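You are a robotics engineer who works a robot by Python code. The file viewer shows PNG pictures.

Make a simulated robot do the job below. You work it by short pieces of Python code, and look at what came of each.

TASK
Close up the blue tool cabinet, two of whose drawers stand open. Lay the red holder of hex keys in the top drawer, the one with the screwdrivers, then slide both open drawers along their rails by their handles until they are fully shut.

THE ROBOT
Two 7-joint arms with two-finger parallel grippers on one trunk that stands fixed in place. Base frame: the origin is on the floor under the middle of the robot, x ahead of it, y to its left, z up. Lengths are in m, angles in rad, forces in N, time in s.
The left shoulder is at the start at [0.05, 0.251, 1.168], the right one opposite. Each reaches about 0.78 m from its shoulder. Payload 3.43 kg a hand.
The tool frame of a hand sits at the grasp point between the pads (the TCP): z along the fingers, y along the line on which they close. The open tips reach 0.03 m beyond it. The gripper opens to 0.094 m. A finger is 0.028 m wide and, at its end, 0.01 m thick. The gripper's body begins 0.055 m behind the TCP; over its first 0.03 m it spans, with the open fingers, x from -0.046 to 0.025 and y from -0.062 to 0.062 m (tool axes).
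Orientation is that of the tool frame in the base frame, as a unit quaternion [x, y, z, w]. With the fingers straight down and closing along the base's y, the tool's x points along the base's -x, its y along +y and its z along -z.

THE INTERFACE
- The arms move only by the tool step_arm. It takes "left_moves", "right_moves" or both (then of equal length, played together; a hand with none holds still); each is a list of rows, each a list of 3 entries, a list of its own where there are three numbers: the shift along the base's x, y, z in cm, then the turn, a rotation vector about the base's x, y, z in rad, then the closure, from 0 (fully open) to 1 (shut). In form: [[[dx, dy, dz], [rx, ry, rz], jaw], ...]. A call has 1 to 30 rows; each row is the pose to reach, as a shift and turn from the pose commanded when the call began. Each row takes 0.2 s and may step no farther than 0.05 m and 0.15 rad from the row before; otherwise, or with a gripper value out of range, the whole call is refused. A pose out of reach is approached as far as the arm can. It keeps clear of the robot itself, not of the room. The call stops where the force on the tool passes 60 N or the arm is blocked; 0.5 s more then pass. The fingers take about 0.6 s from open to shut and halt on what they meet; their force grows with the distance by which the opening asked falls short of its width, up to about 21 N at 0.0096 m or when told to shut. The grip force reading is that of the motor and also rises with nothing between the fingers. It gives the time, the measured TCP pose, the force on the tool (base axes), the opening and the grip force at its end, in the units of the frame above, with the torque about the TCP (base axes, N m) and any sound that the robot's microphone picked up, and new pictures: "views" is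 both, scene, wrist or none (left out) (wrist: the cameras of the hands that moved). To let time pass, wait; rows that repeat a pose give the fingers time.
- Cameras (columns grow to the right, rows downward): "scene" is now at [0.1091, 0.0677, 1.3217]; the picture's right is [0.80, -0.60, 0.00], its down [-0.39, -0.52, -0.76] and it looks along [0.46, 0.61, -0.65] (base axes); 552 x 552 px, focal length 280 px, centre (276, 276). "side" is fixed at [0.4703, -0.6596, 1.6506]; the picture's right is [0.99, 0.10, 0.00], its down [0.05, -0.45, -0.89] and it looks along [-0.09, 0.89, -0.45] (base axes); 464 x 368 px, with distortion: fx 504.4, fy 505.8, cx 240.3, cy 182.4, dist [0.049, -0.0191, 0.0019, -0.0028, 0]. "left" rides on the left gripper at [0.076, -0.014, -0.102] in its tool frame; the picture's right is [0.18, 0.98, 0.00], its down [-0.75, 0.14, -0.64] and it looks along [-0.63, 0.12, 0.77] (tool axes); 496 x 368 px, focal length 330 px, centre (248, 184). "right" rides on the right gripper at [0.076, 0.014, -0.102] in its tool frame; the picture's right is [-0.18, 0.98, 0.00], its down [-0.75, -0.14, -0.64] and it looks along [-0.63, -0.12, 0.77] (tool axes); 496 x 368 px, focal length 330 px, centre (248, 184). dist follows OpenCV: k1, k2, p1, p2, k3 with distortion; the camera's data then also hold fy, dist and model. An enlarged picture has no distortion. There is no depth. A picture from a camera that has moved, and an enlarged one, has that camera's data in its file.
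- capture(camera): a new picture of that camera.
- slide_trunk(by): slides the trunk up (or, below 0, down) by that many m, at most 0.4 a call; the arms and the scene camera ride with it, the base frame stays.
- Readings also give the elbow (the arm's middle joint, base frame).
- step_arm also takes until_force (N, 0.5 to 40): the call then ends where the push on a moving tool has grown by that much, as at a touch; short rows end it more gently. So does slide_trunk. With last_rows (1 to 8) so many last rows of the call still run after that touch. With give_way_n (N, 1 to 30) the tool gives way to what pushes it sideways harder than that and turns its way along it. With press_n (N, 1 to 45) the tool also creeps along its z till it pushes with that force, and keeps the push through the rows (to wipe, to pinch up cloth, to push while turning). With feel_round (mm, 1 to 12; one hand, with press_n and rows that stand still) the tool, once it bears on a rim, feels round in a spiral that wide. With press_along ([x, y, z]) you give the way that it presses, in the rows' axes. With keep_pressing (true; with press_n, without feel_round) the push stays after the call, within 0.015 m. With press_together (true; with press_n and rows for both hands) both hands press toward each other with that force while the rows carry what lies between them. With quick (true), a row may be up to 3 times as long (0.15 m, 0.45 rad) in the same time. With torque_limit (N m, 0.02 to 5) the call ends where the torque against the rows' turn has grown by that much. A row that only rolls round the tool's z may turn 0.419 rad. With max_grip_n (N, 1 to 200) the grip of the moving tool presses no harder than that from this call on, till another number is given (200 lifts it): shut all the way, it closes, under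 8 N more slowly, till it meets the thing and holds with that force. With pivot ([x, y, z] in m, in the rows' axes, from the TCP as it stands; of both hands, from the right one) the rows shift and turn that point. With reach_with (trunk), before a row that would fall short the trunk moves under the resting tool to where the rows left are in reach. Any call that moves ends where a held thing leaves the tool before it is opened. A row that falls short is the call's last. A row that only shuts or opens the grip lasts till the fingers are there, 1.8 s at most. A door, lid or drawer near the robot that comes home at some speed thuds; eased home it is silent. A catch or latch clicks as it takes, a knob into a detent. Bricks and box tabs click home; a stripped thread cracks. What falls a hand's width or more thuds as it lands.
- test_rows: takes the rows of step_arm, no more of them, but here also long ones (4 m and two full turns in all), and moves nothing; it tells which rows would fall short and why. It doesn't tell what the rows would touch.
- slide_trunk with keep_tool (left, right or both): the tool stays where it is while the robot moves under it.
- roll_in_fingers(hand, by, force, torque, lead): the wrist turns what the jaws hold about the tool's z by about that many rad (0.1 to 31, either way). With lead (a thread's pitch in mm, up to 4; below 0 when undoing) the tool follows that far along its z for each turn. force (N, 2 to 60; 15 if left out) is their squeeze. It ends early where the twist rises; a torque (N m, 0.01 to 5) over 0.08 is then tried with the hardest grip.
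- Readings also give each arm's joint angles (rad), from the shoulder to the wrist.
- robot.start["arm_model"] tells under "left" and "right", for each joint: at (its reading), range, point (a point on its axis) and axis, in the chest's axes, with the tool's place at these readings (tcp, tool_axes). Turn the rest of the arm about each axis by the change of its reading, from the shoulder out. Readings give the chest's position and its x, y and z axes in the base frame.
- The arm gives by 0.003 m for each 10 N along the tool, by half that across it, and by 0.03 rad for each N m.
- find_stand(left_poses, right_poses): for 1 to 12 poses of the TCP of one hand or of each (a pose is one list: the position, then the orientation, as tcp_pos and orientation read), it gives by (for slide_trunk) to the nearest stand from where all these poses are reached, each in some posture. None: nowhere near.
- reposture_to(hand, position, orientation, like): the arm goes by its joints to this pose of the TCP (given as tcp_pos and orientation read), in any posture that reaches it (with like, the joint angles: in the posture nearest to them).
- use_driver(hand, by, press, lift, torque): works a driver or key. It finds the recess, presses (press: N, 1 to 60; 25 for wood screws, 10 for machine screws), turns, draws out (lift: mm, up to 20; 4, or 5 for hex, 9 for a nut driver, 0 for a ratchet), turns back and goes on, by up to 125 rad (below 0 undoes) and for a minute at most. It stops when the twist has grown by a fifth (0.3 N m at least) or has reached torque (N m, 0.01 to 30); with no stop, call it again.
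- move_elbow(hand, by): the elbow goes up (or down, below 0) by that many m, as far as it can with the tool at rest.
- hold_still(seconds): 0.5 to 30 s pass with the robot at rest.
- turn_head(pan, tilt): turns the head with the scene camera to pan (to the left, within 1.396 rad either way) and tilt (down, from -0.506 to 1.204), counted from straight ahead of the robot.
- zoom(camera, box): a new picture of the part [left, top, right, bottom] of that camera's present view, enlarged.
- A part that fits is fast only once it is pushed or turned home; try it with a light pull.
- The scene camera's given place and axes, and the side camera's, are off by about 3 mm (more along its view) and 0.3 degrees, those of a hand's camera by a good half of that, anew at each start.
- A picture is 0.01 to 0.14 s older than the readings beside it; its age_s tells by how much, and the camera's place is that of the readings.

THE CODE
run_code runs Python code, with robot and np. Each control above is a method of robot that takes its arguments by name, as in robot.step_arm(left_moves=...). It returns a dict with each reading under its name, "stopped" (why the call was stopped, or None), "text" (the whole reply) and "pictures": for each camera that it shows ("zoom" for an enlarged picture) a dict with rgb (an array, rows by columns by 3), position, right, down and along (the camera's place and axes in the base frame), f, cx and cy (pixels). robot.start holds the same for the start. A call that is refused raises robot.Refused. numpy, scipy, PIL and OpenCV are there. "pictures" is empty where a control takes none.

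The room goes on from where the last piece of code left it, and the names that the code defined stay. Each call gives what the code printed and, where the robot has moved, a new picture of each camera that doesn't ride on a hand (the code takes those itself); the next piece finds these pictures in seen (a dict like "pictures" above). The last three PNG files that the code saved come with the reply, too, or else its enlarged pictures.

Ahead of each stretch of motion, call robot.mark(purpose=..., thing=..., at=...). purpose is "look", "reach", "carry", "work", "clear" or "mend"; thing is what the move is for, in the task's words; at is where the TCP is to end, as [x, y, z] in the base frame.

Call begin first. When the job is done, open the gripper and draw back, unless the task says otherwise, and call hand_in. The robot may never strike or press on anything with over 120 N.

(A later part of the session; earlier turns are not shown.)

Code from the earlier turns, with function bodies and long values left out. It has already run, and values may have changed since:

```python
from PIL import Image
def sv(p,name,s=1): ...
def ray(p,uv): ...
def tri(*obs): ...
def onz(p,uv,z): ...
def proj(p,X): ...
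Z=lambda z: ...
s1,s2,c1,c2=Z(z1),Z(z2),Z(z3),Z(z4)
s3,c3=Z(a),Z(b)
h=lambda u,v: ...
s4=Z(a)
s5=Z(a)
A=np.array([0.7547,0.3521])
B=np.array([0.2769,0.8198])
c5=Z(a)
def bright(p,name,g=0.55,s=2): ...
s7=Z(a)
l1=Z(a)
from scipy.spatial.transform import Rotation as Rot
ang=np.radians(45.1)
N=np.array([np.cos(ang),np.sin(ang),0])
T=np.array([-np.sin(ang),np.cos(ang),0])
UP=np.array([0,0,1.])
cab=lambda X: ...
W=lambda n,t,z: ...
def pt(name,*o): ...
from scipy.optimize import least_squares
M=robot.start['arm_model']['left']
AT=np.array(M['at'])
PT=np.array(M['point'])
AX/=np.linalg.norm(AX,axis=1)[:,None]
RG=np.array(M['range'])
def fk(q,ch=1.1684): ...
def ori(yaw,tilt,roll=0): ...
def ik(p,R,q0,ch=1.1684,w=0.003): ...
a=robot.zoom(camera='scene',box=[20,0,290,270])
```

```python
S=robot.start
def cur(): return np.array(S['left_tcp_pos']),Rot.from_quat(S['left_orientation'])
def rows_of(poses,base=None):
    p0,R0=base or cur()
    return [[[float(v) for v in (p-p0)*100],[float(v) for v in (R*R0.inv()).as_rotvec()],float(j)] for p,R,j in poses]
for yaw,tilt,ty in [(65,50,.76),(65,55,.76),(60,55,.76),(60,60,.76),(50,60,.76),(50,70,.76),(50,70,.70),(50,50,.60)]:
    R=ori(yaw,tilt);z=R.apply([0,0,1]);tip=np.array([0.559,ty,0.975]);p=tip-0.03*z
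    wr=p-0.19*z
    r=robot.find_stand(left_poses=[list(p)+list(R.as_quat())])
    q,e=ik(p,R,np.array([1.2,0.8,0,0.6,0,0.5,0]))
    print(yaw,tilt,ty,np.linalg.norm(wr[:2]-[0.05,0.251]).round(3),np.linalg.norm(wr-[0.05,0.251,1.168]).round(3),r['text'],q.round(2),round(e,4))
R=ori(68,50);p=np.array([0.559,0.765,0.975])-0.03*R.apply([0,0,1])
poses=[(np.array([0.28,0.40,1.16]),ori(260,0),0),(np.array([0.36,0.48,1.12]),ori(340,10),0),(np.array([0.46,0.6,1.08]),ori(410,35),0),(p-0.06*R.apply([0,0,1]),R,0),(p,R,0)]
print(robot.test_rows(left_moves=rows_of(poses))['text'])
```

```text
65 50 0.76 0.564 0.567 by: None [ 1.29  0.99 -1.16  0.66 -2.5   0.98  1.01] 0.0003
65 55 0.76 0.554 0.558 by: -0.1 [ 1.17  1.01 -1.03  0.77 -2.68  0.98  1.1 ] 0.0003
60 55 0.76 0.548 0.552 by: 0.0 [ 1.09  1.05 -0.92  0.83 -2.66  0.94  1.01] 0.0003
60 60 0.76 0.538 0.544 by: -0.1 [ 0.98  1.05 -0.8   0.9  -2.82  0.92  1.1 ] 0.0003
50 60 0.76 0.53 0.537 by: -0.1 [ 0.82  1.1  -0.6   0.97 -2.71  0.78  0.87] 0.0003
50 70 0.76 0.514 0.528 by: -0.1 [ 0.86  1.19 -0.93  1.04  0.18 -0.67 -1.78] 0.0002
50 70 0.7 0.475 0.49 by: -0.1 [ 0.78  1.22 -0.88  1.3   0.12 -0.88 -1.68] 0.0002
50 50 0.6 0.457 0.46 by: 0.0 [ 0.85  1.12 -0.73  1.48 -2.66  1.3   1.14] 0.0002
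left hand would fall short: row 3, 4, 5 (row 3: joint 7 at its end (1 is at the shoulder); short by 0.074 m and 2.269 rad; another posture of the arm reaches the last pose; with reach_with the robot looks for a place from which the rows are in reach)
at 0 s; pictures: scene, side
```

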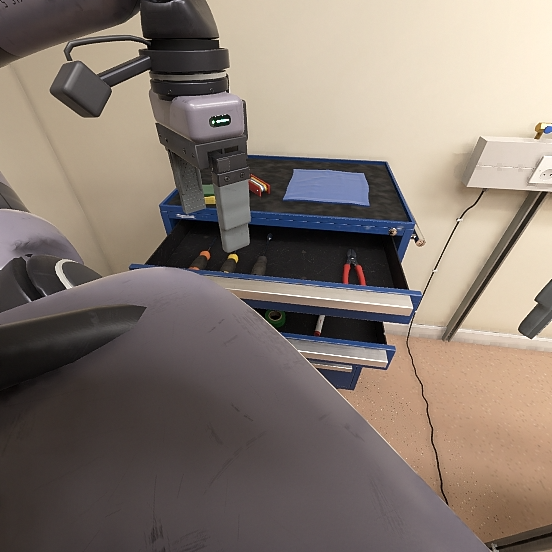

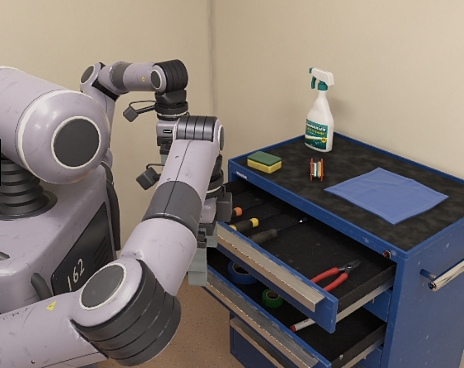

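```python
def rows_of(poses,base=None):
    p0,R0=base or cur();out=[];prev=np.zeros(3)
    for p,R,j in poses:
        v=(R*R0.inv()).as_rotvec();n=np.linalg.norm(v)
        if n>1e-6:
            v2=v*(n-2*np.pi)/n
            if np.linalg.norm(v2-prev)<np.linalg.norm(v-prev): v=v2
        prev=v
        out.append([[float(a) for a in (p-p0)*100],[float(a) for a in v],float(j)])
    return out
def onplane(p,uv,nrm,c):
    o,d=ray(p,uv);return o+d*(c-o@nrm)/(d@nrm)
print('closed d2 corner',cab(onplane(s4,h(858,126),T,-0.2632)),cab(onplane(s4,h(820,338),T,-0.2632)),'d4',cab(onplane(s4,h(783,560),T,-0.2632)))
print('closed h2 bottom',cab(onplane(s4,h(718,196),T,-0.2389)),'h4',cab(onplane(s4,h(654,622),T,-0.2389)))
for yaw,tilt,ty in [(68,50,.765),(72,52,.765),(75,55,.765),(78,55,.76),(65,50,.765),(62,48,.765)]:
    R=ori(yaw,tilt);zz=R.apply([0,0,1]);p=np.array([0.559,ty,0.975])-0.03*zz
    poses=[(np.array([0.26,0.38,1.17]),ori(230,0),0),(np.array([0.30,0.42,1.15]),ori(280,0),0),(np.array([0.36,0.48,1.12]),ori(335,10),0),(np.array([0.41,0.54,1.10]),ori(380,22),0),(np.array([0.46,0.6,1.08]),ori(410,35),0),(p-0.06*zz,R,0),(p,R,0),(p-0.03*zz+0.02*UP,R,0)]
    Rp=ori(45,tilt);pp=W(0.72,-0.02,0.886)
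    poses+=[(W(0.66,-0.02,1.03),Rp,0),(W(0.68,-0.02,0.93),Rp,0),(pp,Rp,0),(W(0.62,-0.02,0.99),Rp,0)]
    print(yaw,tilt,ty,robot.test_rows(left_moves=rows_of(poses))['text'])
```

```text
closed d2 corner [ 0.7831 -0.2632  0.8331] [ 0.782  -0.2632  0.7451] d4 [ 0.7825 -0.2632  0.6457]
closed h2 bottom [ 0.7479 -0.2389  0.8073] h4 [ 0.7483 -0.2389  0.6196]
68 50 0.765 left hand would fall short: row 7 (row 7: joint 1 at its end (1 is at the shoulder); short by 0.022 m and 0.0 rad; another posture of the arm reaches the last pose; with reach_with the robot looks for a place from which the rows are in reach)
72 52 0.765 left hand would fall short: row 7 (row 7: joint 1 at its end (1 is at the shoulder); short by 0.031 m and 0.0 rad; another posture of the arm reaches the last pose; with reach_with the robot looks for a place from which the rows are in reach)
75 55 0.765 left hand would fall short: row 7 (row 7: joint 1 at its end (1 is at the shoulder); short by 0.039 m and 0.0 rad; another posture of the arm reaches the last pose; with reach_with the robot looks for a place from which the rows are in reach)
78 55 0.76 left hand would fall short: row 7, 8 (row 7: joint 1 at its end (1 is at the shoulder); short by 0.046 m and 0.0 rad; another posture of the arm reaches the last pose; with reach_with the robot looks for a place from which the rows are in reach)
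65 50 0.765 left hand would fall short: row 7 (row 7: joint 1 at its end (1 is at the shoulder); short by 0.018 m and 0.0 rad; another posture of the arm reaches the last pose; with reach_with the robot looks for a place from which the rows are in reach)
62 48 0.765 left hand would fall short: row 7 (row 7: joint 1 at its end (1 is at the shoulder); short by 0.015 m and 0.0 rad; another posture of the arm reaches the last pose; with reach_with the robot looks for a place from which the rows are in reach)
at 0 s; pictures: scene, side
```

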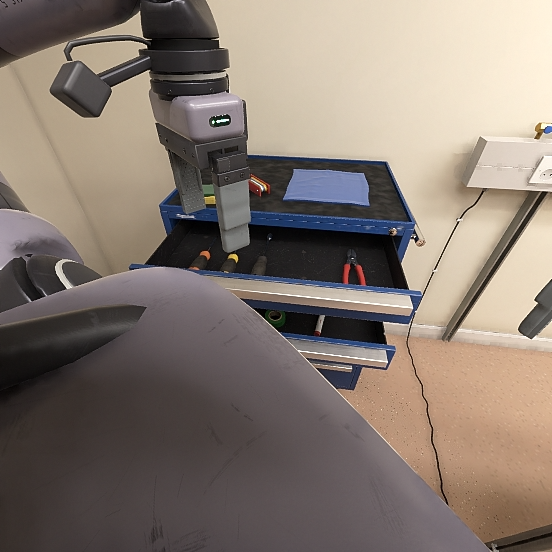

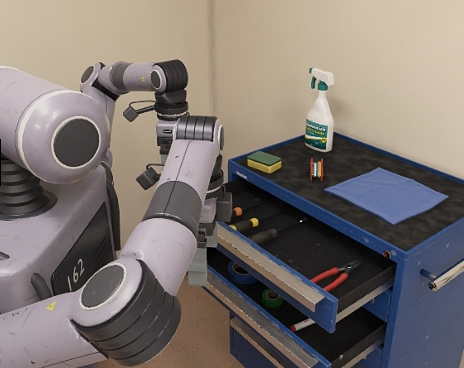

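```python
def track(q,poses,ch=1.1684,n=8):
    out=[];P,Q,_=fk(q,ch);Rp=Rot.from_matrix(Q)
    for p,R in poses:
        dv=(R*Rp.inv()).as_rotvec();em=0
        for s in np.linspace(0,1,n+1)[1:]:
            q,e=ik(P+(p-P)*s,Rot.from_rotvec(dv*s)*Rp,q,ch);em=max(em,e)
        out.append((q,em));P,Rp=p,R
    return out
yaw,tilt,ty=70,51,.765
Rg=ori(yaw,tilt);zg=Rg.apply([0,0,1]);pg=np.array([0.559,ty,0.975])-0.03*zg
ppre=pg-0.07*zg+0.035*UP
print(pg,ppre)
def seq(roll):
    Rp=ori(45,tilt);Rh=ori(45,90,roll)
    return [(pg,Rg),(W(0.66,-0.02,1.03),Rp),(W(0.72,-0.02,0.886),Rp),(W(0.60,-0.02,1.0),Rp),(W(0.47,0.1,0.914),Rh),(W(0.74,0.1,0.914),Rh),(W(0.47,0.1,0.85),Rh),(W(0.47,0.1,0.727),Rh),(W(0.74,0.1,0.727),Rh)]
for seed in ([1.2,1.0,-1.1,0.9,-2.5,1.0,1.0],[1.6,1.2,-1.7,1.0,-1.7,1.0,0.8],[2.0,1.2,-2.2,1.0,-1.2,1.2,0.6],[1.2,1.0,-1.1,0.9,0.6,-1.0,-2.1],[0.8,1.0,-0.3,0.9,0.,-1.0,-2.4]):
    q,e=ik(ppre,Rg,np.array(seed));print('PRE',q.round(2),round(e,4),'elbow',fk(q)[2][3].round(2))
    for roll in (90,-90):
        o=track(q,seq(roll))
        for i,(qq,e) in enumerate(o):
            if roll==90 or i>3: print('  ',roll,i,qq.round(2),round(e,3),fk(qq)[2][3].round(2))
```

```text
[0.55102601 0.74309165 0.99387961] [0.53242004 0.69197217 1.07293204]
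PRE [ 1.34  1.09 -1.08  1.04 -2.61  1.36  1.14] 0.0 elbow [0.2  0.51 1.14]
   90 0 [ 1.3   0.9  -1.1   0.54 -2.62  1.    1.05] 0.0 [0.24 0.47 1.12]
   90 1 [ 1.12  1.26 -1.12  2.04 -2.57  1.59  1.49] 0.0 [0.15 0.53 1.13]
   90 2 [ 0.91  1.13 -1.25  1.65 -2.8   1.2   1.61] 0.0 [0.17 0.51 1.09]
   90 3 [ 1.03  1.25 -1.16  2.23 -2.65  1.7   1.66] 0.0 [0.15 0.53 1.12]
   90 4 [ 1.63  1.   -2.55  2.41 -2.84  1.99  1.05] 0.112 [0.22 0.49 1.16]
   90 5 [ 1.63  0.92 -2.55  1.53 -2.84  1.53  0.9 ] 0.101 [0.24 0.48 1.16]
   90 6 [ 1.35  0.8  -2.55  2.13 -2.84  1.99  1.29] 0.104 [0.26 0.46 1.1 ]
   90 7 [ 0.86  0.46 -2.55  1.47 -2.84  1.99  1.53] 0.1 [0.24 0.37 0.98]
   90 8 [ 0.6   0.35 -2.55  0.05 -2.84  1.03  1.32] 0.056 [0.2  0.34 0.92]
   -90 4 [-1.02  1.11  0.67  2.49 -2.84  1.29  2.98] 0.174 [-0.05  0.52  1.09]
   -90 5 [ 0.24 -0.09  0.87  1.66 -2.84  0.21  1.04] 0.159 [0.13 0.24 0.88]
   -90 6 [-0.72 -0.33  0.28  2.09 -2.22 -0.45  0.64] 0.002 [-0.12  0.16  0.94]
   -90 7 [-0.57 -0.13  0.2   1.54 -2.32 -0.8   0.93] 0.0 [-0.09  0.22  0.91]
   -90 8 [ 0.14  0.32  0.25  0.78 -2.26 -0.62  1.09] 0.0 [0.11 0.35 0.89]
PRE [ 1.76  1.12 -1.8   1.04 -2.32  1.24  1.29] 0.0001 elbow [0.2  0.51 1.19]
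   90 0 [ 1.52  0.92 -1.78  0.54 -2.18  0.91  1.18] 0.0 [0.24 0.48 1.15]
   90 1 [ 1.7   1.28 -1.78  2.04 -2.47  1.49  1.63] 0.0 [0.15 0.53 1.18]
   90 2 [ 1.41  1.13 -1.91  1.65 -2.69  1.12  1.83] 0.0 [0.19 0.51 1.14]
   90 3 [ 1.62  1.27 -1.81  2.23 -2.55  1.61  1.81] 0.0 [0.16 0.53 1.17]
   90 4 [ 1.63  1.   -2.55  2.41 -2.84  1.99  1.05] 0.112 [0.22 0.49 1.16]
   90 5 [ 1.63  0.92 -2.55  1.53 -2.84  1.53  0.9 ] 0.101 [0.24 0.48 1.16]
   90 6 [ 1.35  0.8  -2.55  2.13 -2.84  1.99  1.29] 0.104 [0.26 0.46 1.1 ]
   90 7 [ 0.86  0.46 -2.55  1.47 -2.84  1.99  1.53] 0.1 [0.24 0.37 0.98]
   90 8 [ 0.6   0.35 -2.55  0.05 -2.84  1.03  1.32] 0.056 [0.2  0.34 0.92]
   -90 4 [-1.02  1.11  0.67  2.49 -2.84  1.29  2.98] 0.174 [-0.05  0.52  1.09]
   -90 5 [ 0.24 -0.09  0.87  1.66 -2.84  0.21  1.04] 0.159 [0.13 0.24 0.88]
   -90 6 [-0.72 -0.33  0.28  2.09 -2.22 -0.45  0.64] 0.002 [-0.12  0.16  0.94]
   -90 7 [-0.57 -0.13  0.2   1.54 -2.32 -0.8   0.93] 0.0 [-0.09  0.22  0.91]
   -90 8 [ 0.14  0.32  0.25  0.78 -2.26 -0.62  1.09] 0.0 [0.11 0.35 0.89]
PRE [ 2.07  1.03 -2.38  1.04 -2.05  1.09  1.4 ] 0.0001 elbow [0.2  0.5  1.24]
   90 0 [ 1.67  0.88 -2.29  0.54 -1.83  0.81  1.24] 0.0 [0.25 0.47 1.18]
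   90 1 [ 2.17  1.2  -2.34  2.04 -2.39  1.37  1.76] 0.0 [0.16 0.52 1.23]
   90 2 [ 1.75  1.02 -2.4   1.65 -2.61  1.02  2.04] 0.0 [0.22 0.5  1.18]
   90 3 [ 2.08  1.18 -2.34  2.23 -2.47  1.5   1.96] 0.0 [0.17 0.52 1.22]
   90 4 [ 1.63  1.   -2.55  2.41 -2.84  1.99  1.05] 0.112 [0.22 0.49 1.16]
   90 5 [ 1.63  0.92 -2.55  1.53 -2.84  1.53  0.9 ] 0.101 [0.24 0.48 1.16]
   90 6 [ 1.35  0.8  -2.55  2.13 -2.84  1.99  1.29] 0.104 [0.26 0.46 1.1 ]
   90 7 [ 0.86  0.46 -2.55  1.47 -2.84  1.99  1.53] 0.1 [0.24 0.37 0.98]
   90 8 [ 0.6   0.35 -2.55  0.05 -2.84  1.03  1.32] 0.056 [0.2  0.34 0.92]
   -90 4 [-1.02  1.11  0.67  2.49 -2.84  1.29  2.98] 0.174 [-0.05  0.52  1.09]
   -90 5 [ 0.24 -0.09  0.87  1.66 -2.84  0.21  1.04] 0.159 [0.13 0.24 0.88]
   -90 6 [-0.72 -0.33  0.28  2.09 -2.22 -0.45  0.64] 0.002 [-0.12  0.16  0.94]
   -90 7 [-0.57 -0.13  0.2   1.54 -2.32 -0.8   0.93] 0.0 [-0.09  0.22  0.91]
   -90 8 [ 0.14  0.32  0.25  0.78 -2.26 -0.62  1.09] 0.0 [0.11 0.35 0.89]
PRE [ 1.34  1.09 -1.07  1.04  0.53 -1.36 -2.01] 0.0 elbow [0.2  0.51 1.14]
   90 0 [ 1.3   0.9  -1.09  0.54  0.52 -1.   -2.09] 0.0 [0.24 0.47 1.12]
   90 1 [ 1.12  1.26 -1.12  2.04  0.57 -1.59 -1.66] 0.0 [0.15 0.53 1.13]
   90 2 [ 0.91  1.13 -1.25  1.65  0.34 -1.2  -1.53] 0.0 [0.17 0.51 1.08]
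   90 3 [ 1.03  1.25 -1.16  2.23  0.49 -1.7  -1.48] 0.0 [0.15 0.53 1.12]
   90 4 [-0.2   1.15 -1.02  2.34 -1.09 -1.99 -2.75] 0.001 [0.03 0.52 1.03]
   90 5 [ 0.16  1.25 -0.76  1.66 -0.65 -1.2  -2.58] 0.0 [0.08 0.53 1.07]
   90 6 [-0.21  1.02 -1.05  2.09 -1.12 -1.91 -2.64] 0.0 [0.02 0.49 1.  ]
   90 7 [-0.15  0.74 -1.1   1.54 -1.14 -1.77 -2.37] 0.0 [0.02 0.44 0.94]
   90 8 [ 0.33  0.72 -1.02  0.78 -1.06 -1.07 -2.1 ] 0.0 [0.14 0.44 0.95]
   -90 4 [-0.2   1.15 -1.02  2.34 -1.09 -1.99  0.39] 0.004 [0.03 0.52 1.03]
   -90 5 [ 0.16  1.25 -0.76  1.66 -0.65 -1.2   0.57] 0.0 [0.08 0.53 1.07]
   -90 6 [-0.21  1.01 -1.05  2.09 -1.12 -1.91  0.5 ] 0.0 [0.02 0.49 1.  ]
   -90 7 [-0.15  0.74 -1.1   1.54 -1.14 -1.77  0.77] 0.0 [0.03 0.44 0.94]
   -90 8 [ 0.33  0.72 -1.02  0.78 -1.06 -1.07  1.04] 0.0 [0.14 0.44 0.95]
PRE [ 1.01  0.85 -0.26  1.04  0.04 -1.45 -2.31] 0.0 elbow [0.23 0.47 1.08]
   90 0 [ 1.13  0.77 -0.31  0.54 -0.02 -1.05 -2.3 ] 0.0 [0.25 0.45 1.09]
   90 1 [ 0.49  0.85 -0.22  2.04  0.21 -1.79 -2.14] 0.0 [0.16 0.47 1.  ]
   90 2 [ 0.33  0.77 -0.3   1.65  0.05 -1.3  -2.04] 0.0 [0.14 0.45 0.97]
   90 3 [ 0.34  0.82 -0.25  2.23  0.11 -1.88 -2.03] 0.0 [0.14 0.46 0.98]
   90 4 [-0.2   1.15 -1.02  2.34 -1.09 -1.99 -2.75] 0.0 [0.03 0.52 1.03]
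   90 5 [ 0.16  1.25 -0.76  1.66 -0.65 -1.2  -2.58] 0.0 [0.08 0.53 1.07]
   90 6 [-0.21  1.02 -1.05  2.09 -1.12 -1.91 -2.64] 0.0 [0.02 0.49 1.  ]
   90 7 [-0.15  0.74 -1.1   1.54 -1.14 -1.77 -2.37] 0.0 [0.02 0.44 0.94]
   90 8 [ 0.33  0.72 -1.02  0.78 -1.06 -1.07 -2.1 ] 0.0 [0.14 0.44 0.95]
   -90 4 [-0.85  0.2  -0.02  2.34 -1.52 -0.94  0.11] 0.004 [-0.16  0.31  0.96]
   -90 5 [-0.15  0.59  0.19  1.66 -0.93 -0.68 -0.04] 0.0 [0.03 0.42 0.92]
   -90 6 [-0.78  0.22 -0.07  2.09 -1.65 -0.99  0.33] 0.0 [-0.14  0.32  0.95]
   -90 7 [-0.57  0.22 -0.18  1.54 -1.83 -1.12  0.71] 0.0 [-0.09  0.31  0.91]
   -90 8 [ 0.13  0.48 -0.16  0.78 -1.77 -0.78  0.98] 0.0 [0.1  0.39 0.91]
at 0 s; pictures: none, as the robot has not moved
```

```python
ppre=pg-0.06*zg+0.04*UP
qpre,e=ik(ppre,Rg,np.array([1.1,0.95,-0.5,1.0,0.2,-1.4,-2.2]));print(ppre,qpre.round(2),e)
for s in np.linspace(0,1,11):
    q=AT+(qpre-AT)*s;P,Q,pts=fk(q)
    p0=np.array(S['left_tcp_pos']);d=(ppre-p0)/np.linalg.norm(ppre-p0);r=P-p0
    print(round(s,1),'tcp',P.round(3),'off',np.linalg.norm(r-d*(r@d)).round(3),'cam',(P+Q@[0.09,-0.014,-0.11]).round(2),'wrist',pts[5].round(2),'elbow',pts[3].round(2))
```

```text
[0.53507804 0.69927495 1.07163884] [ 1.1   0.94 -0.5   0.99  0.21 -1.4  -2.21] 1.3650106611377871e-06
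0.0 tcp [0.222 0.337 1.183] off 0.001 cam [0.13 0.32 1.29] wrist [0.22 0.34 1.37] elbow [0.01 0.52 1.3 ]
0.1 tcp [0.279 0.299 1.219] off 0.078 cam [0.17 0.32 1.3 ] wrist [0.24 0.38 1.38] elbow [0.01 0.53 1.27]
0.2 tcp [0.334 0.291 1.285] off 0.159 cam [0.21 0.33 1.33] wrist [0.25 0.43 1.38] elbow [0.03 0.54 1.24]
0.3 tcp [0.385 0.324 1.36 ] off 0.235 cam [0.25 0.35 1.37] wrist [0.27 0.47 1.38] elbow [0.04 0.55 1.21]
0.4 tcp [0.428 0.397 1.419] off 0.295 cam [0.29 0.4  1.4 ] wrist [0.29 0.51 1.36] elbow [0.06 0.55 1.19]
0.5 tcp [0.465 0.495 1.44 ] off 0.324 cam [0.33 0.46 1.42] wrist [0.32 0.54 1.33] elbow [0.08 0.55 1.16]
0.6 tcp [0.497 0.596 1.416] off 0.315 cam [0.37 0.53 1.42] wrist [0.34 0.57 1.31] elbow [0.11 0.54 1.14]
0.7 tcp [0.523 0.678 1.35 ] off 0.266 cam [0.41 0.6  1.39] wrist [0.38 0.58 1.28] elbow [0.14 0.53 1.13]
0.8 tcp [0.54  0.725 1.258] off 0.187 cam [0.45 0.65 1.34] wrist [0.41 0.58 1.25] elbow [0.16 0.52 1.11]
0.9 tcp [0.544 0.73  1.158] off 0.092 cam [0.49 0.68 1.28] wrist [0.45 0.58 1.22] elbow [0.19 0.5  1.1 ]
1.0 tcp [0.535 0.699 1.072] off 0.0 cam [0.51 0.68 1.21] wrist [0.48 0.56 1.19] elbow [0.22 0.49 1.1 ]
at 0 s; pictures: none, as the robot has not moved
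```

```python
p0=np.array(S['left_tcp_pos'])
def plan(qa,qb,wt,n=14):
    pa,pb=fk(qa)[0],fk(qb)[0]
    Q0=np.linspace(qa,qb,n+1)
    def f(x):
        Q=np.vstack([qa,x.reshape(-1,7),qb]);P=np.array([fk(q)[0] for q in Q])
        return np.r_[np.diff(Q,axis=0).ravel(),wt*np.diff(P,axis=0).ravel(),np.diff(Q,2,axis=0).ravel()]
    s=least_squares(f,Q0[1:-1].ravel(),max_nfev=12)
    return np.vstack([qa,s.x.reshape(-1,7),qb])
Qp=plan(AT,qpre,7)
for q in Qp:
    P,Q,pts=fk(q);print(q.round(2),'tcp',P.round(3),'z',Q[:,2].round(2),'wr',pts[5].round(2),'el',pts[3].round(2))
path=[(fk(q)[0],Rot.from_matrix(fk(q)[1]),0) for q in Qp[1:]]
print('rot total',sum((path[i+1][1]*path[i][1].inv()).magnitude() for i in range(len(path)-1)))
rest=[(p,R,0) for p,R in seq(-90)]
print(robot.test_rows(left_moves=rows_of(path+rest[:4]))['text'])
print(robot.test_rows(left_moves=rows_of(path+rest))['text'])
```

```text
[ 0.46  2.03  0.24  2.28 -0.77  1.78 -2.4 ] tcp [0.222 0.337 1.183] z [ 0. -0. -1.] wr [0.22 0.34 1.37] el [0.01 0.52 1.3 ]
[ 0.46  2.07  0.04  2.16 -0.77  1.62 -2.38] tcp [0.261 0.352 1.177] z [ 0.03 -0.16 -0.99] wr [0.26 0.38 1.36] el [0.   0.51 1.31]
[ 0.46  2.1  -0.13  2.05 -0.74  1.45 -2.37] tcp [0.3   0.374 1.169] z [ 0.13 -0.28 -0.95] wr [0.28 0.43 1.35] el [0.   0.51 1.31]
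[ 0.47  2.11 -0.28  1.96 -0.7   1.25 -2.36] tcp [0.337 0.4   1.161] z [ 0.27 -0.37 -0.89] wr [0.29 0.47 1.33] el [-0.    0.51  1.31]
[ 0.47  2.1  -0.41  1.89 -0.63  1.04 -2.34] tcp [0.373 0.428 1.153] z [ 0.44 -0.42 -0.79] wr [0.29 0.51 1.3 ] el [0.   0.51 1.31]
[ 0.48  2.07 -0.52  1.84 -0.56  0.82 -2.33] tcp [0.408 0.458 1.145] z [ 0.62 -0.41 -0.68] wr [0.29 0.54 1.27] el [0.   0.52 1.3 ]
[ 0.49  2.01 -0.62  1.8  -0.47  0.59 -2.32] tcp [0.44  0.489 1.138] z [ 0.77 -0.34 -0.54] wr [0.29 0.55 1.24] el [0.01 0.52 1.28]
[ 0.5   1.93 -0.69  1.77 -0.38  0.34 -2.31] tcp [0.469 0.521 1.13 ] z [ 0.89 -0.23 -0.39] wr [0.3  0.56 1.21] el [0.02 0.53 1.26]
[ 0.52  1.83 -0.73  1.73 -0.28  0.09 -2.29] tcp [0.496 0.554 1.123] z [ 0.96 -0.06 -0.26] wr [0.31 0.57 1.17] el [0.03 0.54 1.23]
[ 0.56  1.7  -0.75  1.69 -0.19 -0.17 -2.28] tcp [0.518 0.586 1.115] z [ 0.98  0.14 -0.15] wr [0.33 0.56 1.14] el [0.05 0.55 1.2 ]
[ 0.61  1.56 -0.75  1.63 -0.09 -0.44 -2.27] tcp [0.535 0.617 1.107] z [ 0.93  0.36 -0.09] wr [0.36 0.55 1.12] el [0.07 0.55 1.16]
[ 0.69  1.39 -0.72  1.54 -0.   -0.7  -2.25] tcp [0.546 0.646 1.098] z [ 0.81  0.57 -0.1 ] wr [0.39 0.54 1.12] el [0.1  0.54 1.13]
[ 0.8   1.23 -0.67  1.4   0.08 -0.96 -2.24] tcp [0.551 0.672 1.09 ] z [ 0.64  0.74 -0.21] wr [0.43 0.53 1.13] el [0.14 0.53 1.1 ]
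[ 0.93  1.07 -0.6   1.22  0.15 -1.19 -2.23] tcp [0.548 0.691 1.081] z [ 0.45  0.8  -0.39] wr [0.46 0.54 1.16] el [0.18 0.51 1.09]
[ 1.1   0.94 -0.5   0.99  0.21 -1.4  -2.21] tcp [0.535 0.699 1.072] z [ 0.27  0.73 -0.63] wr [0.48 0.56 1.19] el [0.22 0.49 1.1 ]
rot total 4.066496774380958
every row is in reach
every row is in reach
at 0 s; pictures: scene, side
```

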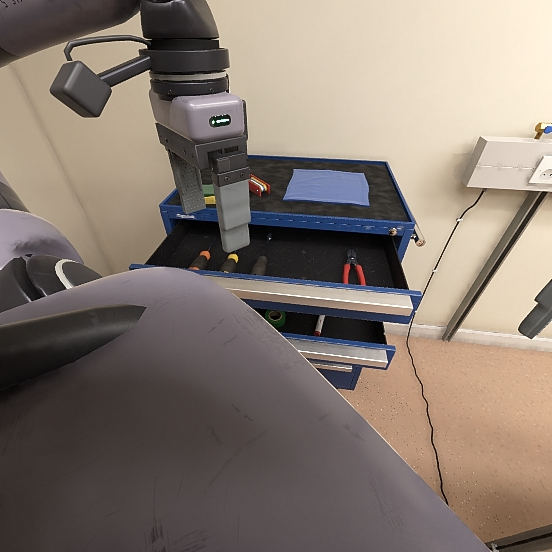

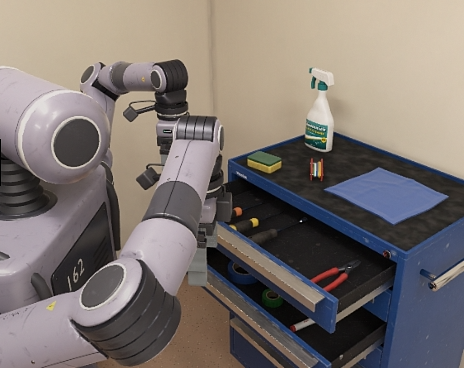

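```python
def plan(qa,qb,wt,wr,n=14):
    Q0=np.linspace(qa,qb,n+1)
    def f(x):
        Q=np.vstack([qa,x.reshape(-1,7),qb]);F=[fk(q) for q in Q];P=np.array([a[0] for a in F]);RR=np.array([a[1] for a in F])
        return np.r_[np.diff(Q,axis=0).ravel(),wt*np.diff(P,axis=0).ravel(),wr*np.diff(RR,axis=0).ravel()/1.414,np.diff(Q,2,axis=0).ravel()]
    s=least_squares(f,Q0[1:-1].ravel(),max_nfev=12)
    return np.vstack([qa,s.x.reshape(-1,7),qb])
Qp2=plan(AT,qpre,7,1.5)
for q in Qp2:
    P,Q,pts=fk(q);print(q.round(2),'tcp',P.round(3),'z',Q[:,2].round(2),'cam',(P+Q@[0.1,-0.014,-0.11]).round(2),'wr',pts[5].round(2))
path2=[(fk(q)[0],Rot.from_matrix(fk(q)[1]),0) for q in Qp2]
print('rot total',sum((path2[i+1][1]*path2[i][1].inv()).magnitude() for i in range(len(path2)-1)))
rr=np.array([r[1] for r in rows_of(path2)]);print(np.linalg.norm(np.diff(rr,axis=0),axis=1).sum())
print(robot.test_rows(left_moves=rows_of(path2[1:]+rest))['text'])
for yaw_,tilt_,ty_ in [(72,52,.77),(75,55,.77),(78,55,.765),(80,57,.765),(70,51,.775)]:
    R=ori(yaw_,tilt_);zz=R.apply([0,0,1]);p=np.array([0.559,ty_,0.975])-0.03*zz
    print(yaw_,tilt_,ty_,np.linalg.norm(p-0.19*zz-[0.05,0.251,1.168]).round(3),robot.test_rows(left_moves=rows_of(path+[(p,R,0)]))['text'])
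```

```text
[ 0.46  2.03  0.24  2.28 -0.77  1.78 -2.4 ] tcp [0.222 0.337 1.183] z [ 0. -0. -1.] cam [0.12 0.32 1.29] wr [0.22 0.34 1.37]
[ 0.48  2.09  0.03  2.16 -0.77  1.59 -2.38] tcp [0.265 0.351 1.179] z [ 0.07 -0.16 -0.98] cam [0.16 0.33 1.29] wr [0.25 0.38 1.37]
[ 0.49  2.13 -0.16  2.06 -0.74  1.38 -2.37] tcp [0.306 0.373 1.171] z [ 0.19 -0.29 -0.94] cam [0.2  0.35 1.27] wr [0.27 0.43 1.35]
[ 0.5   2.14 -0.33  1.98 -0.68  1.16 -2.36] tcp [0.344 0.4   1.163] z [ 0.34 -0.38 -0.86] cam [0.24 0.37 1.26] wr [0.28 0.47 1.33]
[ 0.5   2.13 -0.47  1.92 -0.59  0.94 -2.33] tcp [0.379 0.429 1.153] z [ 0.51 -0.41 -0.75] cam [0.27 0.39 1.25] wr [0.28 0.51 1.3 ]
[ 0.5   2.1  -0.59  1.88 -0.48  0.7  -2.31] tcp [0.411 0.46  1.143] z [ 0.67 -0.39 -0.63] cam [0.3  0.41 1.23] wr [0.28 0.53 1.26]
[ 0.5   2.04 -0.68  1.84 -0.36  0.47 -2.29] tcp [0.441 0.492 1.132] z [ 0.81 -0.31 -0.49] cam [0.34 0.43 1.22] wr [0.29 0.55 1.23]
[ 0.51  1.95 -0.74  1.82 -0.24  0.22 -2.27] tcp [0.468 0.524 1.122] z [ 0.92 -0.17 -0.36] cam [0.37 0.46 1.21] wr [0.29 0.56 1.19]
[ 0.53  1.84 -0.77  1.78 -0.12 -0.03 -2.26] tcp [0.492 0.557 1.111] z [ 0.97  0.01 -0.26] cam [0.4  0.48 1.2 ] wr [0.31 0.56 1.16]
[ 0.57  1.71 -0.78  1.74 -0.   -0.28 -2.25] tcp [0.512 0.588 1.101] z [ 0.96  0.21 -0.19] cam [0.43 0.51 1.2 ] wr [0.33 0.55 1.14]
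[ 0.63  1.56 -0.76  1.66  0.1  -0.53 -2.24] tcp [0.528 0.618 1.092] z [ 0.89  0.42 -0.17] cam [0.46 0.54 1.2 ] wr [0.36 0.54 1.12]
[ 0.71  1.39 -0.72  1.56  0.17 -0.78 -2.24] tcp [0.54  0.645 1.085] z [ 0.77  0.6  -0.21] cam [0.49 0.57 1.2 ] wr [0.39 0.53 1.13]
[ 0.82  1.23 -0.66  1.41  0.22 -1.01 -2.24] tcp [0.546 0.669 1.079] z [ 0.62  0.72 -0.31] cam [0.51 0.6  1.21] wr [0.43 0.53 1.14]
[ 0.95  1.07 -0.59  1.22  0.23 -1.22 -2.23] tcp [0.545 0.688 1.075] z [ 0.44  0.77 -0.46] cam [0.52 0.64 1.21] wr [0.46 0.54 1.16]
[ 1.1   0.94 -0.5   0.99  0.21 -1.4  -2.21] tcp [0.535 0.699 1.072] z [ 0.27  0.73 -0.63] cam [0.51 0.68 1.22] wr [0.48 0.56 1.19]
rot total 4.2877001779224075
4.44013415224175
left hand would fall short: row 20, 21 (row 20: the arm would meet the robot's body; short by 0.266 m and 0.035 rad; another posture of the arm reaches the last pose; with reach_with the robot looks for a place from which the rows are in reach)
72 52 0.77 0.58 every row is in reach
75 55 0.77 0.581 every row is in reach
78 55 0.765 0.584 every row is in reach
80 57 0.765 0.586 every row is in reach
70 51 0.775 0.581 every row is in reach
at 0 s; pictures: scene, side
```

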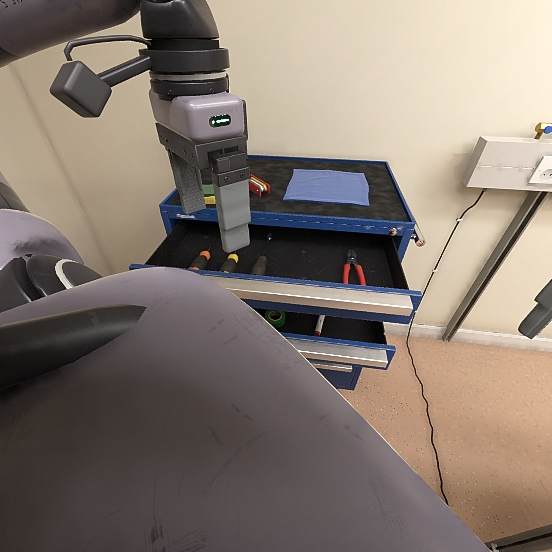

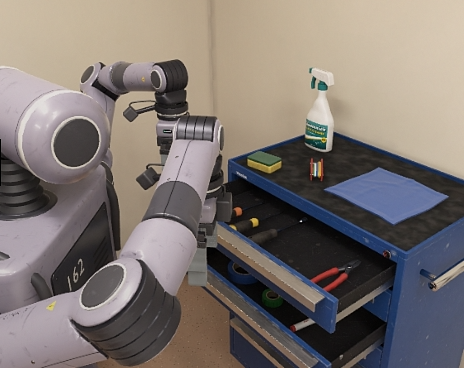

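```python
from scipy.interpolate import CubicSpline
yaw,tilt,ty=73,53,.768
Rg=ori(yaw,tilt);zg=Rg.apply([0,0,1]);pg=np.array([0.559,ty,0.975])-0.03*zg
ppre=pg-0.06*zg+0.04*UP
qpre,e=ik(ppre,Rg,qpre);print(pg,ppre,qpre.round(2),np.linalg.norm(pg-0.19*zg-[0.05,0.251,1.168]))
Qp=plan(AT,qpre,7,0)
cs=CubicSpline(np.linspace(0,1,len(Qp)),Qp)
ss=np.linspace(0,1,301);F=[fk(cs(s)) for s in ss]
dense=[(a[0],Rot.from_matrix(a[1]),0) for a in F]
rr=np.array([r[1] for r in rows_of(dense)]);L=np.r_[0,np.cumsum(np.linalg.norm(np.diff(rr,axis=0),axis=1))];print(L[-1])
sk=np.interp(np.linspace(0,L[-1],31)[1:],L,ss)
reach=[(fk(cs(s))[0],Rot.from_matrix(fk(cs(s))[1]),0) for s in sk];reach[-1]=(ppre,Rg,0)
rw=rows_of(reach);rr=np.array([[0,0,0]]+[r[1] for r in rw]);print(np.linalg.norm(np.diff(rr,axis=0),axis=1).max(),np.linalg.norm(rr,axis=1).max())
print(robot.test_rows(left_moves=rw)['text'])
for roll in (80,-80):
    print(roll,robot.test_rows(left_moves=rows_of(reach[:28]+reach[29:]+[(ppre,ori(yaw,tilt,roll),0)]))['text'])
    print(roll,'path1',robot.test_rows(left_moves=rows_of(path+[(ppre,ori(yaw,tilt,roll),0)]))['text'])
    print(roll,'path2',robot.test_rows(left_moves=rows_of(path2[1:]+[(ppre,ori(yaw,tilt,roll),0)]))['text'])
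for k in (9,10,11,12,13):
    pb=fk(Qp[k])[0];d=(pb-p0)/np.linalg.norm(pb-p0)
    Ps=np.array([fk(q)[0] for q in np.linspace(AT,Qp[k],21)]);r=Ps-p0
    print(k,Qp[k].round(2),np.linalg.norm(r-np.outer(r@d,d),axis=1).max().round(3))
```

```text
[0.55199505 0.74508783 0.99305445] [0.53798514 0.6992635  1.06916335] [ 1.11  0.91 -0.53  0.96  0.14 -1.4  -2.15] 0.5786909603315873
4.560920227946577
0.15203070301740182 4.262812197226579
every row is in reach
80 every row is in reach
80 path1 every row is in reach
80 path2 every row is in reach
-80 every row is in reach
-80 path1 every row is in reach
-80 path2 every row is in reach
9 [ 0.56  1.69 -0.75  1.68 -0.23 -0.17 -2.24] 0.138
10 [ 0.62  1.54 -0.75  1.61 -0.15 -0.44 -2.22] 0.168
11 [ 0.7   1.37 -0.73  1.52 -0.06 -0.7  -2.2 ] 0.2
12 [ 0.81  1.2  -0.68  1.38  0.02 -0.96 -2.19] 0.236
13 [ 0.94  1.04 -0.62  1.2   0.09 -1.19 -2.17] 0.276
at 0 s; pictures: scene, side
```

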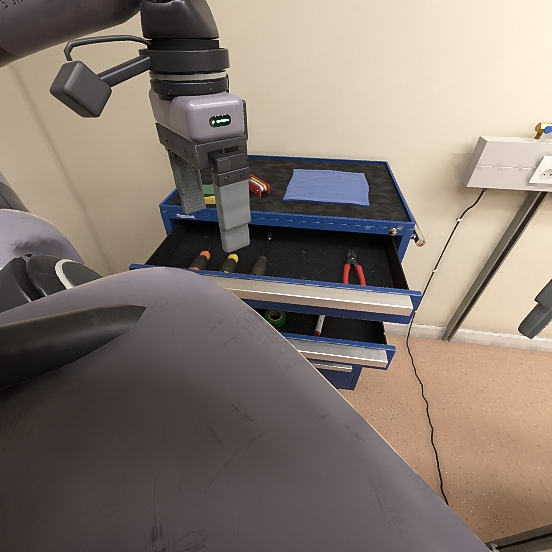

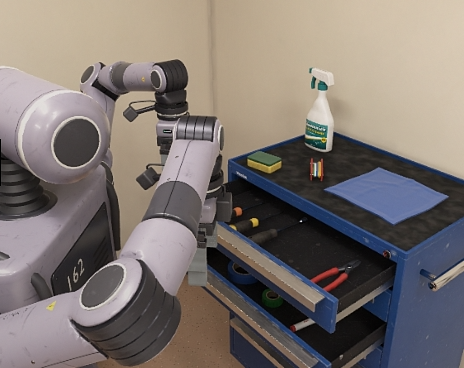

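```python
for roll in (170,-170):
    ex=[(ppre,ori(yaw,tilt,roll/2),0),(ppre,ori(yaw,tilt,roll),0)]
    for nm,pp_ in (('reach',reach[:26]+reach[27:28]+reach[29:]),('p1',path),('p2',path2[1:])):
        try: print(roll,nm,robot.test_rows(left_moves=rows_of(pp_+ex))['text'][:130])
        except robot.Refused as e: print(roll,nm,e)
print(max((reach[i+1][1]*reach[i][1].inv()).magnitude() for i in range(29)))
```

```text
170 reach left hand would fall short: row 29, 30 (row 29: joint 7 at its end (1 is at the shoulder); short by 0.001 m and 0.087 rad; another
170 p1 left hand would fall short: row 15, 16 (row 15: joint 7 at its end (1 is at the shoulder); short by 0.0 m and 0.087 rad; another p
170 p2 left hand would fall short: row 15, 16 (row 15: joint 7 at its end (1 is at the shoulder); short by 0.001 m and 0.087 rad; another
-170 reach left hand would fall short: row 30 (row 30: the arm is stretched; short by 0.001 m and 3.508 rad; another posture of the arm reach
-170 p1 left hand would fall short: row 16 (row 16: the arm is stretched; short by 0.001 m and 3.526 rad; another posture of the arm reach
-170 p2 left hand would fall short: row 16 (row 16: the arm is stretched; short by 0.001 m and 3.508 rad; another posture of the arm reach
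0.15197642930347058
at 0 s; pictures: scene, side
```

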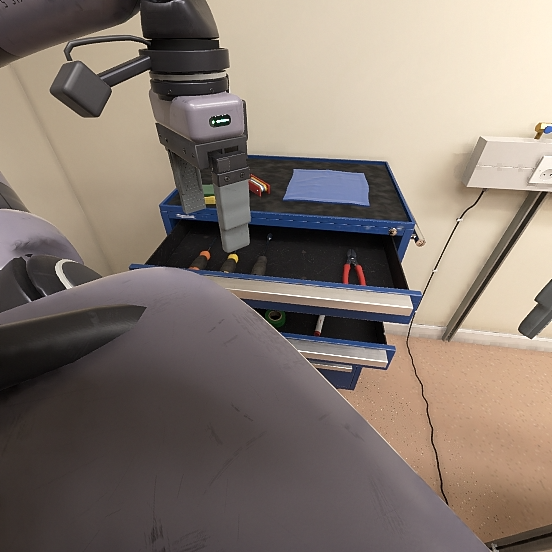

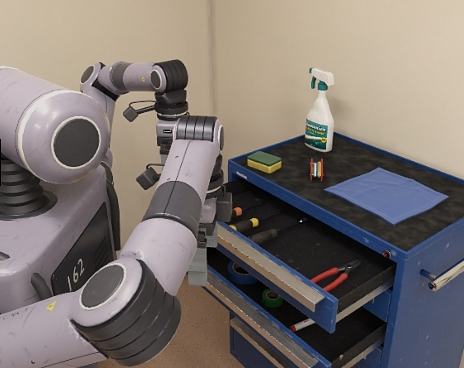

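```python
sk=np.interp(np.arange(1,31)*0.1485,L,ss)
reach=[(fk(cs(s))[0],Rot.from_matrix(fk(cs(s))[1]),0) for s in sk]
CMD=[np.array(S['left_tcp_pos']),Rot.from_quat(S['left_orientation'])]
def show():
    print('stopped',S['stopped']);print('\n'.join(l for l in S['text'].split('\n') if not l.startswith('right_') and not l.startswith('chest axes')))
    print('cab',cab(S['left_tcp_pos']))
def go(poses,**kw):
    global S
    S=robot.step_arm(left_moves=rows_of(poses),**kw);show()
    p,R=cur();print('err',(p-poses[-1][0]).round(4),(R*poses[-1][1].inv()).as_rotvec().round(3))
    return S
robot.mark(purpose='reach',thing='red holder of hex keys',at=[float(v) for v in pg])
go(reach,views='wrist')
lw=S['pictures']['left'];sv(lw,'a.png',2)
```

```text
stopped None
clock: 6.5
left_tcp_pos: [0.5422, 0.699, 1.0712]
left_orientation: [0.724, 0.505, 0.379, -0.278]
left_force: [0.2, 0.1, 0.9]
left_ft_torque: [0.0, 0.01, -0.03]
left_grip_width: 0.0941
left_grip_force: 0.1
left_joint angles: [-1.047, 2.201, 0.569, 1.007, 1.105, -1.004, -1.63]
left_elbow: [0.2182, 0.4859, 1.2467]
left joints allow a turn about the tool's z of: [1.396, -4.712]
trunk travel left (down, up): [-0.384, 0.048]
chest position: [0.0011, -0.0003, 1.1683]
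head pan, tilt: [0.927, 0.709]
cab [0.8779 0.1093 1.0712]
err [0.0012 0.0003 0.0005] [ 0.001 -0.001 -0.003]
at 7 s; pictures: scene, side, a.png
```

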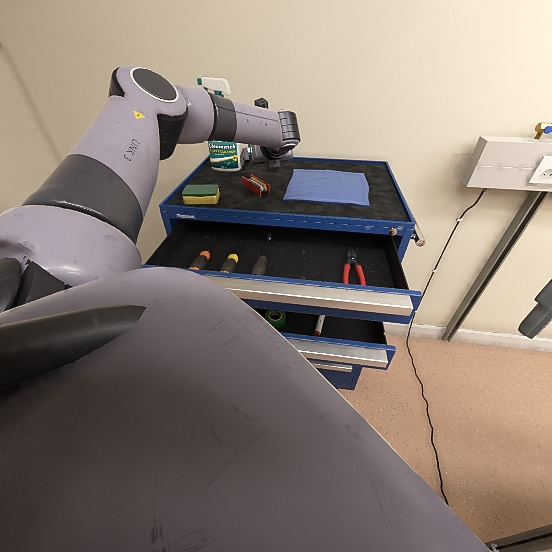

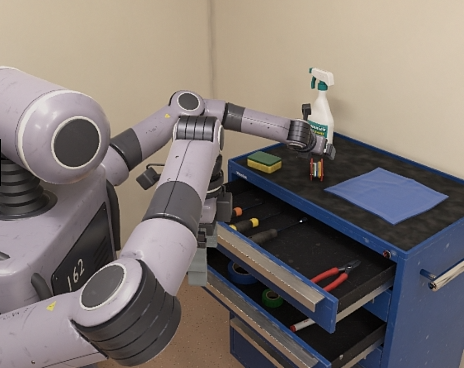

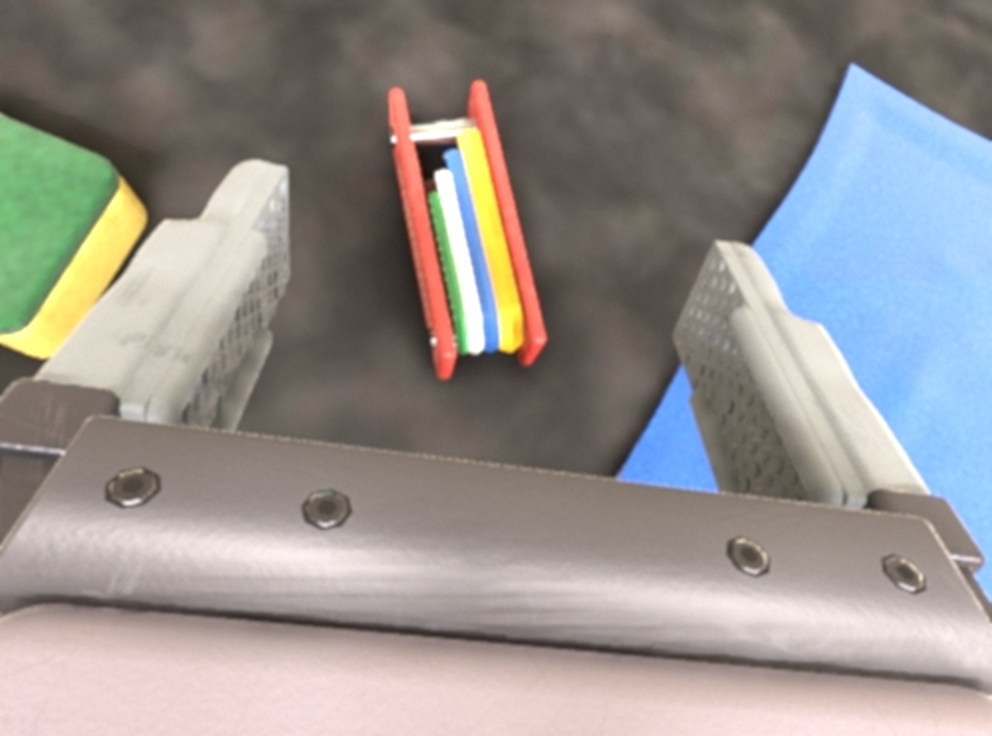

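```python
fl=pt('far left',(lw,h(396,90)),(s2,(181,115)))
fr=pt('far right',(lw,h(479,82)),(s2,(243,118)),(c2,(206,154)))
nl=pt('near left',(lw,h(449,354)),(s2,(179,204)),(c2,(275,257)))
nr=pt('near right',(lw,h(539,341)),(s2,(244,208)),(c2,(347,238)))
pt('near left bot',(lw,h(443,378)),(s2,(177,251)),(c2,(279,326)))
for uv in [(396,90),(479,82),(449,354),(539,341)]: print(onz(lw,h(*uv),0.9875))
hc=(fl+fr+nl+nr)/4;hd=(fl+fr-nl-nr)/2;print(hc,np.linalg.norm(hd),np.degrees(np.arctan2(hd[1],hd[0])))
for yaw_,tilt_,ty_ in [(73,53,.768),(70,51,.765),(68,52,.765),(65,52,.765)]:
    R=ori(yaw_,tilt_);zz=R.apply([0,0,1]);p=np.array([0.559,ty_,0.975])-0.03*zz
    print(yaw_,tilt_,ty_,robot.test_rows(left_moves=rows_of([(p,R,0)]+rest[1:]))['text'])
    for ch in (1.168,1.14,1.12,1.09,1.06):
        q,e=ik(p,R,np.array(S['left_joint angles']),ch);print('   ',ch,q.round(2),round(e,4))
```

```text
far left [0.5455 0.8221 0.9894] cab [0.9674 0.1939 0.9894] [0.0004, 0.0004]
far right [0.5768 0.8225 0.9881] cab [0.9898 0.172  0.9881] [0.0003, 0.0008, 0.0008]
near left [0.5425 0.7222 0.9872] cab [0.8945 0.1255 0.9872] [0.0007, 0.0003, 0.0005]
near right [0.5733 0.7204 0.9874] cab [0.915  0.1024 0.9874] [0.0003, 0.0002, 0.0001]
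near left bot [0.5423 0.7211 0.9615] cab [0.8936 0.1249 0.9615] [0.0003, 0.0008, 0.0007]
[0.5462 0.8237 0.9875]
[0.5772 0.823  0.9875]
[0.5431 0.7219 0.9875]
[0.5736 0.7204 0.9875]
[0.559525 0.7718   0.988025] 0.10106267857127084 88.15695986875785
73 53 0.768 left hand would fall short: row 1, 5, 6, 7, 8, 9 (row 1: joint 1 at its end (1 is at the shoulder); short by 0.04 m and 0.035 rad; another posture of the arm reaches the last pose; with reach_with the robot looks for a place from which the rows are in reach)
    1.168 [-1.13  2.39  0.01  0.87  1.62 -0.57 -1.54] 0.0283
    1.14 [-1.13  2.41  0.01  0.79  1.73 -0.62 -1.67] 0.0185
    1.12 [-1.13  2.42  0.02  0.73  1.81 -0.65 -1.76] 0.0127
    1.09 [-1.13  2.43  0.06  0.64  1.88 -0.73 -1.89] 0.0061
    1.06 [-1.13  2.41  0.19  0.55  1.83 -0.82 -1.99] 0.0024
70 51 0.765 left hand would fall short: row 1, 5, 6, 7, 8, 9 (row 1: joint 1 at its end (1 is at the shoulder); short by 0.032 m and 0.035 rad; another posture of the arm reaches the last pose; with reach_with the robot looks for a place from which the rows are in reach)
    1.168 [-1.13  2.38  0.01  0.85  1.7  -0.54 -1.66] 0.0233
    1.14 [-1.13  2.4   0.02  0.77  1.82 -0.59 -1.8 ] 0.0138
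    1.12 [-1.13  2.41  0.04  0.71  1.89 -0.64 -1.89] 0.0083
    1.09 [-1.13  2.39  0.15  0.62  1.87 -0.74 -2.  ] 0.0025
    1.06 [-1.13  2.34  0.41  0.56  1.68 -0.86 -2.07] 0.0008
68 52 0.765 left hand would fall short: row 1, 5, 6, 7, 8, 9 (row 1: joint 1 at its end (1 is at the shoulder); short by 0.028 m and 0.035 rad; another posture of the arm reaches the last pose; with reach_with the robot looks for a place from which the rows are in reach)
    1.168 [-1.13  2.37  0.01  0.86  1.66 -0.51 -1.64] 0.0202
    1.14 [-1.13  2.39  0.02  0.78  1.78 -0.57 -1.79] 0.0103
    1.12 [-1.13  2.39  0.06  0.72  1.84 -0.62 -1.88] 0.0047
    1.09 [-1.13  2.32  0.35  0.66  1.63 -0.77 -1.97] 0.0006
    1.06 [-1.13  2.27  0.6   0.63  1.46 -0.88 -2.05] 0.0003
65 52 0.765 left hand would fall short: row 1, 5, 6, 7, 8, 9 (row 1: joint 1 at its end (1 is at the shoulder); short by 0.022 m and 0.035 rad; another posture of the arm reaches the last pose; with reach_with the robot looks for a place from which the rows are in reach)
    1.168 [-1.13  2.36  0.01  0.86  1.66 -0.48 -1.69] 0.0163
    1.14 [-1.13  2.37  0.04  0.78  1.79 -0.54 -1.85] 0.0063
    1.12 [-1.13  2.34  0.17  0.73  1.73 -0.62 -1.93] 0.0013
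    1.09 [-1.13  2.24  0.52  0.71  1.47 -0.79 -2.  ] 0.0002
    1.06 [-1.13  2.21  0.72  0.68  1.35 -0.89 -2.08] 0.0001
at 7 s; pictures: scene, side
```

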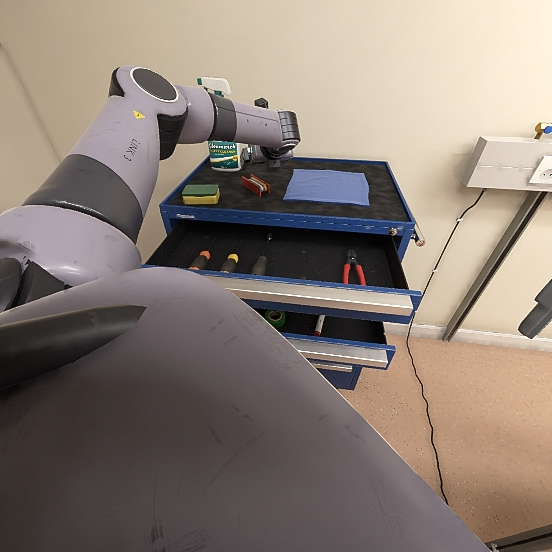

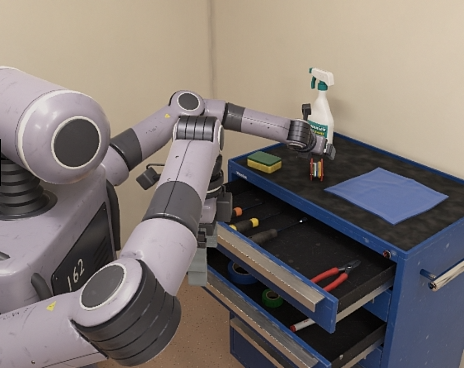

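```python
from scipy.optimize import minimize
def maxq1(p,R,ch):
    q0=np.array(S['left_joint angles'])
    def c(q):
        P,Q,_=fk(q,ch);return np.r_[P-p,0.2*Rot.from_matrix(Q@R.as_matrix().T).as_rotvec()]*10
    s=minimize(lambda q:-q[0],q0,constraints={'type':'eq','fun':c},method='SLSQP',bounds=[(-2,0),(1.6,2.56),(-1.5,2),(0.16,2.5),(-2.86,2.86),(-2,0),(-3,3)])
    return s.x,np.abs(c(s.x)).max()/10
print(fk(np.array(S['left_joint angles']))[0],S['left_tcp_pos'])
R=ori(70,52);zz=R.apply([0,0,1]);p=np.array([0.559,.765,0.975])-0.03*zz
for dz in (0.06,0.07,0.08,0.09,0.10,0.11,0.12,0.14,0.16):
    q,e=maxq1(p+dz*UP,R,1.1684)
    print(dz,q.round(3),round(e,4),robot.test_rows(left_moves=rows_of([(p+dz*UP,R,0)]))['text'][:125])
for yaw_,tilt_,ty_ in [(70,52,.765),(68,52,.765),(66,52,.765),(68,55,.765),(65,50,.762)]:
    R=ori(yaw_,tilt_);zz=R.apply([0,0,1]);p=np.array([0.559,ty_,0.975])-0.03*zz
    for dz in (0.08,0.10,0.12,0.14):
        q,e=maxq1(p+dz*UP,R,1.1684)
        print(yaw_,tilt_,dz,q.round(2),round(e,4),robot.test_rows(left_moves=rows_of([(cur()[0]+dz*UP,cur()[1],0),(p+dz*UP,R,0)]))['text'][:125])
```

```text
[0.54197621 0.69847458 1.07117292] [0.5422, 0.699, 1.0712]
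0.06 [-1.181  2.441  0.     0.612  2.021 -0.666 -1.972] 0.0 every row is in reach
0.07 [-1.16   2.442  0.     0.611  2.026 -0.681 -1.992] 0.0 every row is in reach
0.08 [-1.14   2.443  0.     0.606  2.033 -0.697 -2.014] 0.0 every row is in reach
0.09 [-1.123  2.444  0.     0.599  2.042 -0.713 -2.037] 0.0 every row is in reach
0.1 [-1.107  2.447  0.     0.59   2.053 -0.729 -2.061] 0.0 every row is in reach
0.11 [-1.094  2.449  0.     0.577  2.066 -0.746 -2.086] 0.0 every row is in reach
0.12 [-1.082  2.453  0.     0.561  2.081 -0.764 -2.113] 0.0 every row is in reach
0.14 [-1.067  2.461  0.     0.518  2.118 -0.802 -2.171] 0.0 every row is in reach
0.16 [-1.064  2.471  0.     0.456  2.166 -0.845 -2.237] 0.0 every row is in reach
70 52 0.08 [-1.14  2.44  0.    0.61  2.03 -0.7  -2.01] 0.0 every row is in reach
70 52 0.1 [-1.11  2.45  0.    0.59  2.05 -0.73 -2.06] 0.0 every row is in reach
70 52 0.12 [-1.08  2.45  0.    0.56  2.08 -0.76 -2.11] 0.0 every row is in reach
70 52 0.14 [-1.07  2.46  0.    0.52  2.12 -0.8  -2.17] 0.0 every row is in reach
68 52 0.08 [-1.11  2.43  0.    0.65  2.   -0.66 -2.02] 0.0 every row is in reach
68 52 0.1 [-1.07  2.43  0.    0.63  2.03 -0.7  -2.07] 0.0 every row is in reach
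68 52 0.12 [-1.05  2.44  0.    0.61  2.06 -0.73 -2.12] 0.0 every row is in reach
68 52 0.14 [-1.03  2.45  0.    0.57  2.09 -0.77 -2.18] 0.0 every row is in reach
66 52 0.08 [-1.08  2.41  0.    0.69  1.98 -0.63 -2.04] 0.0 every row is in reach
66 52 0.1 [-1.05  2.42  0.    0.67  2.01 -0.66 -2.09] 0.0 every row is in reach
66 52 0.12 [-1.02  2.42  0.    0.65  2.04 -0.7  -2.14] 0.0 every row is in reach
66 52 0.14 [-1.    2.43  0.    0.61  2.07 -0.74 -2.2 ] 0.0 every row is in reach
68 55 0.08 [-1.08  2.42  0.    0.73  1.83 -0.63 -1.87] 0.0 every row is in reach
68 55 0.1 [-1.04  2.42  0.    0.72  1.86 -0.66 -1.92] 0.0 every row is in reach
68 55 0.12 [-1.01  2.43  0.    0.7   1.89 -0.69 -1.98] 0.0 every row is in reach
68 55 0.14 [-0.98  2.44  0.    0.67  1.93 -0.72 -2.04] 0.0 every row is in reach
65 50 0.08 [-1.08  2.41  0.    0.67  2.07 -0.65 -2.13] 0.0 every row is in reach
65 50 0.1 [-1.04  2.41  0.    0.65  2.09 -0.68 -2.18] 0.0 every row is in reach
65 50 0.12 [-1.02  2.42  0.    0.62  2.12 -0.72 -2.23] 0.0 every row is in reach
65 50 0.14 [-1.    2.43  0.    0.58  2.15 -0.76 -2.28] 0.0 every row is in reach
at 7 s; pictures: scene, side
```

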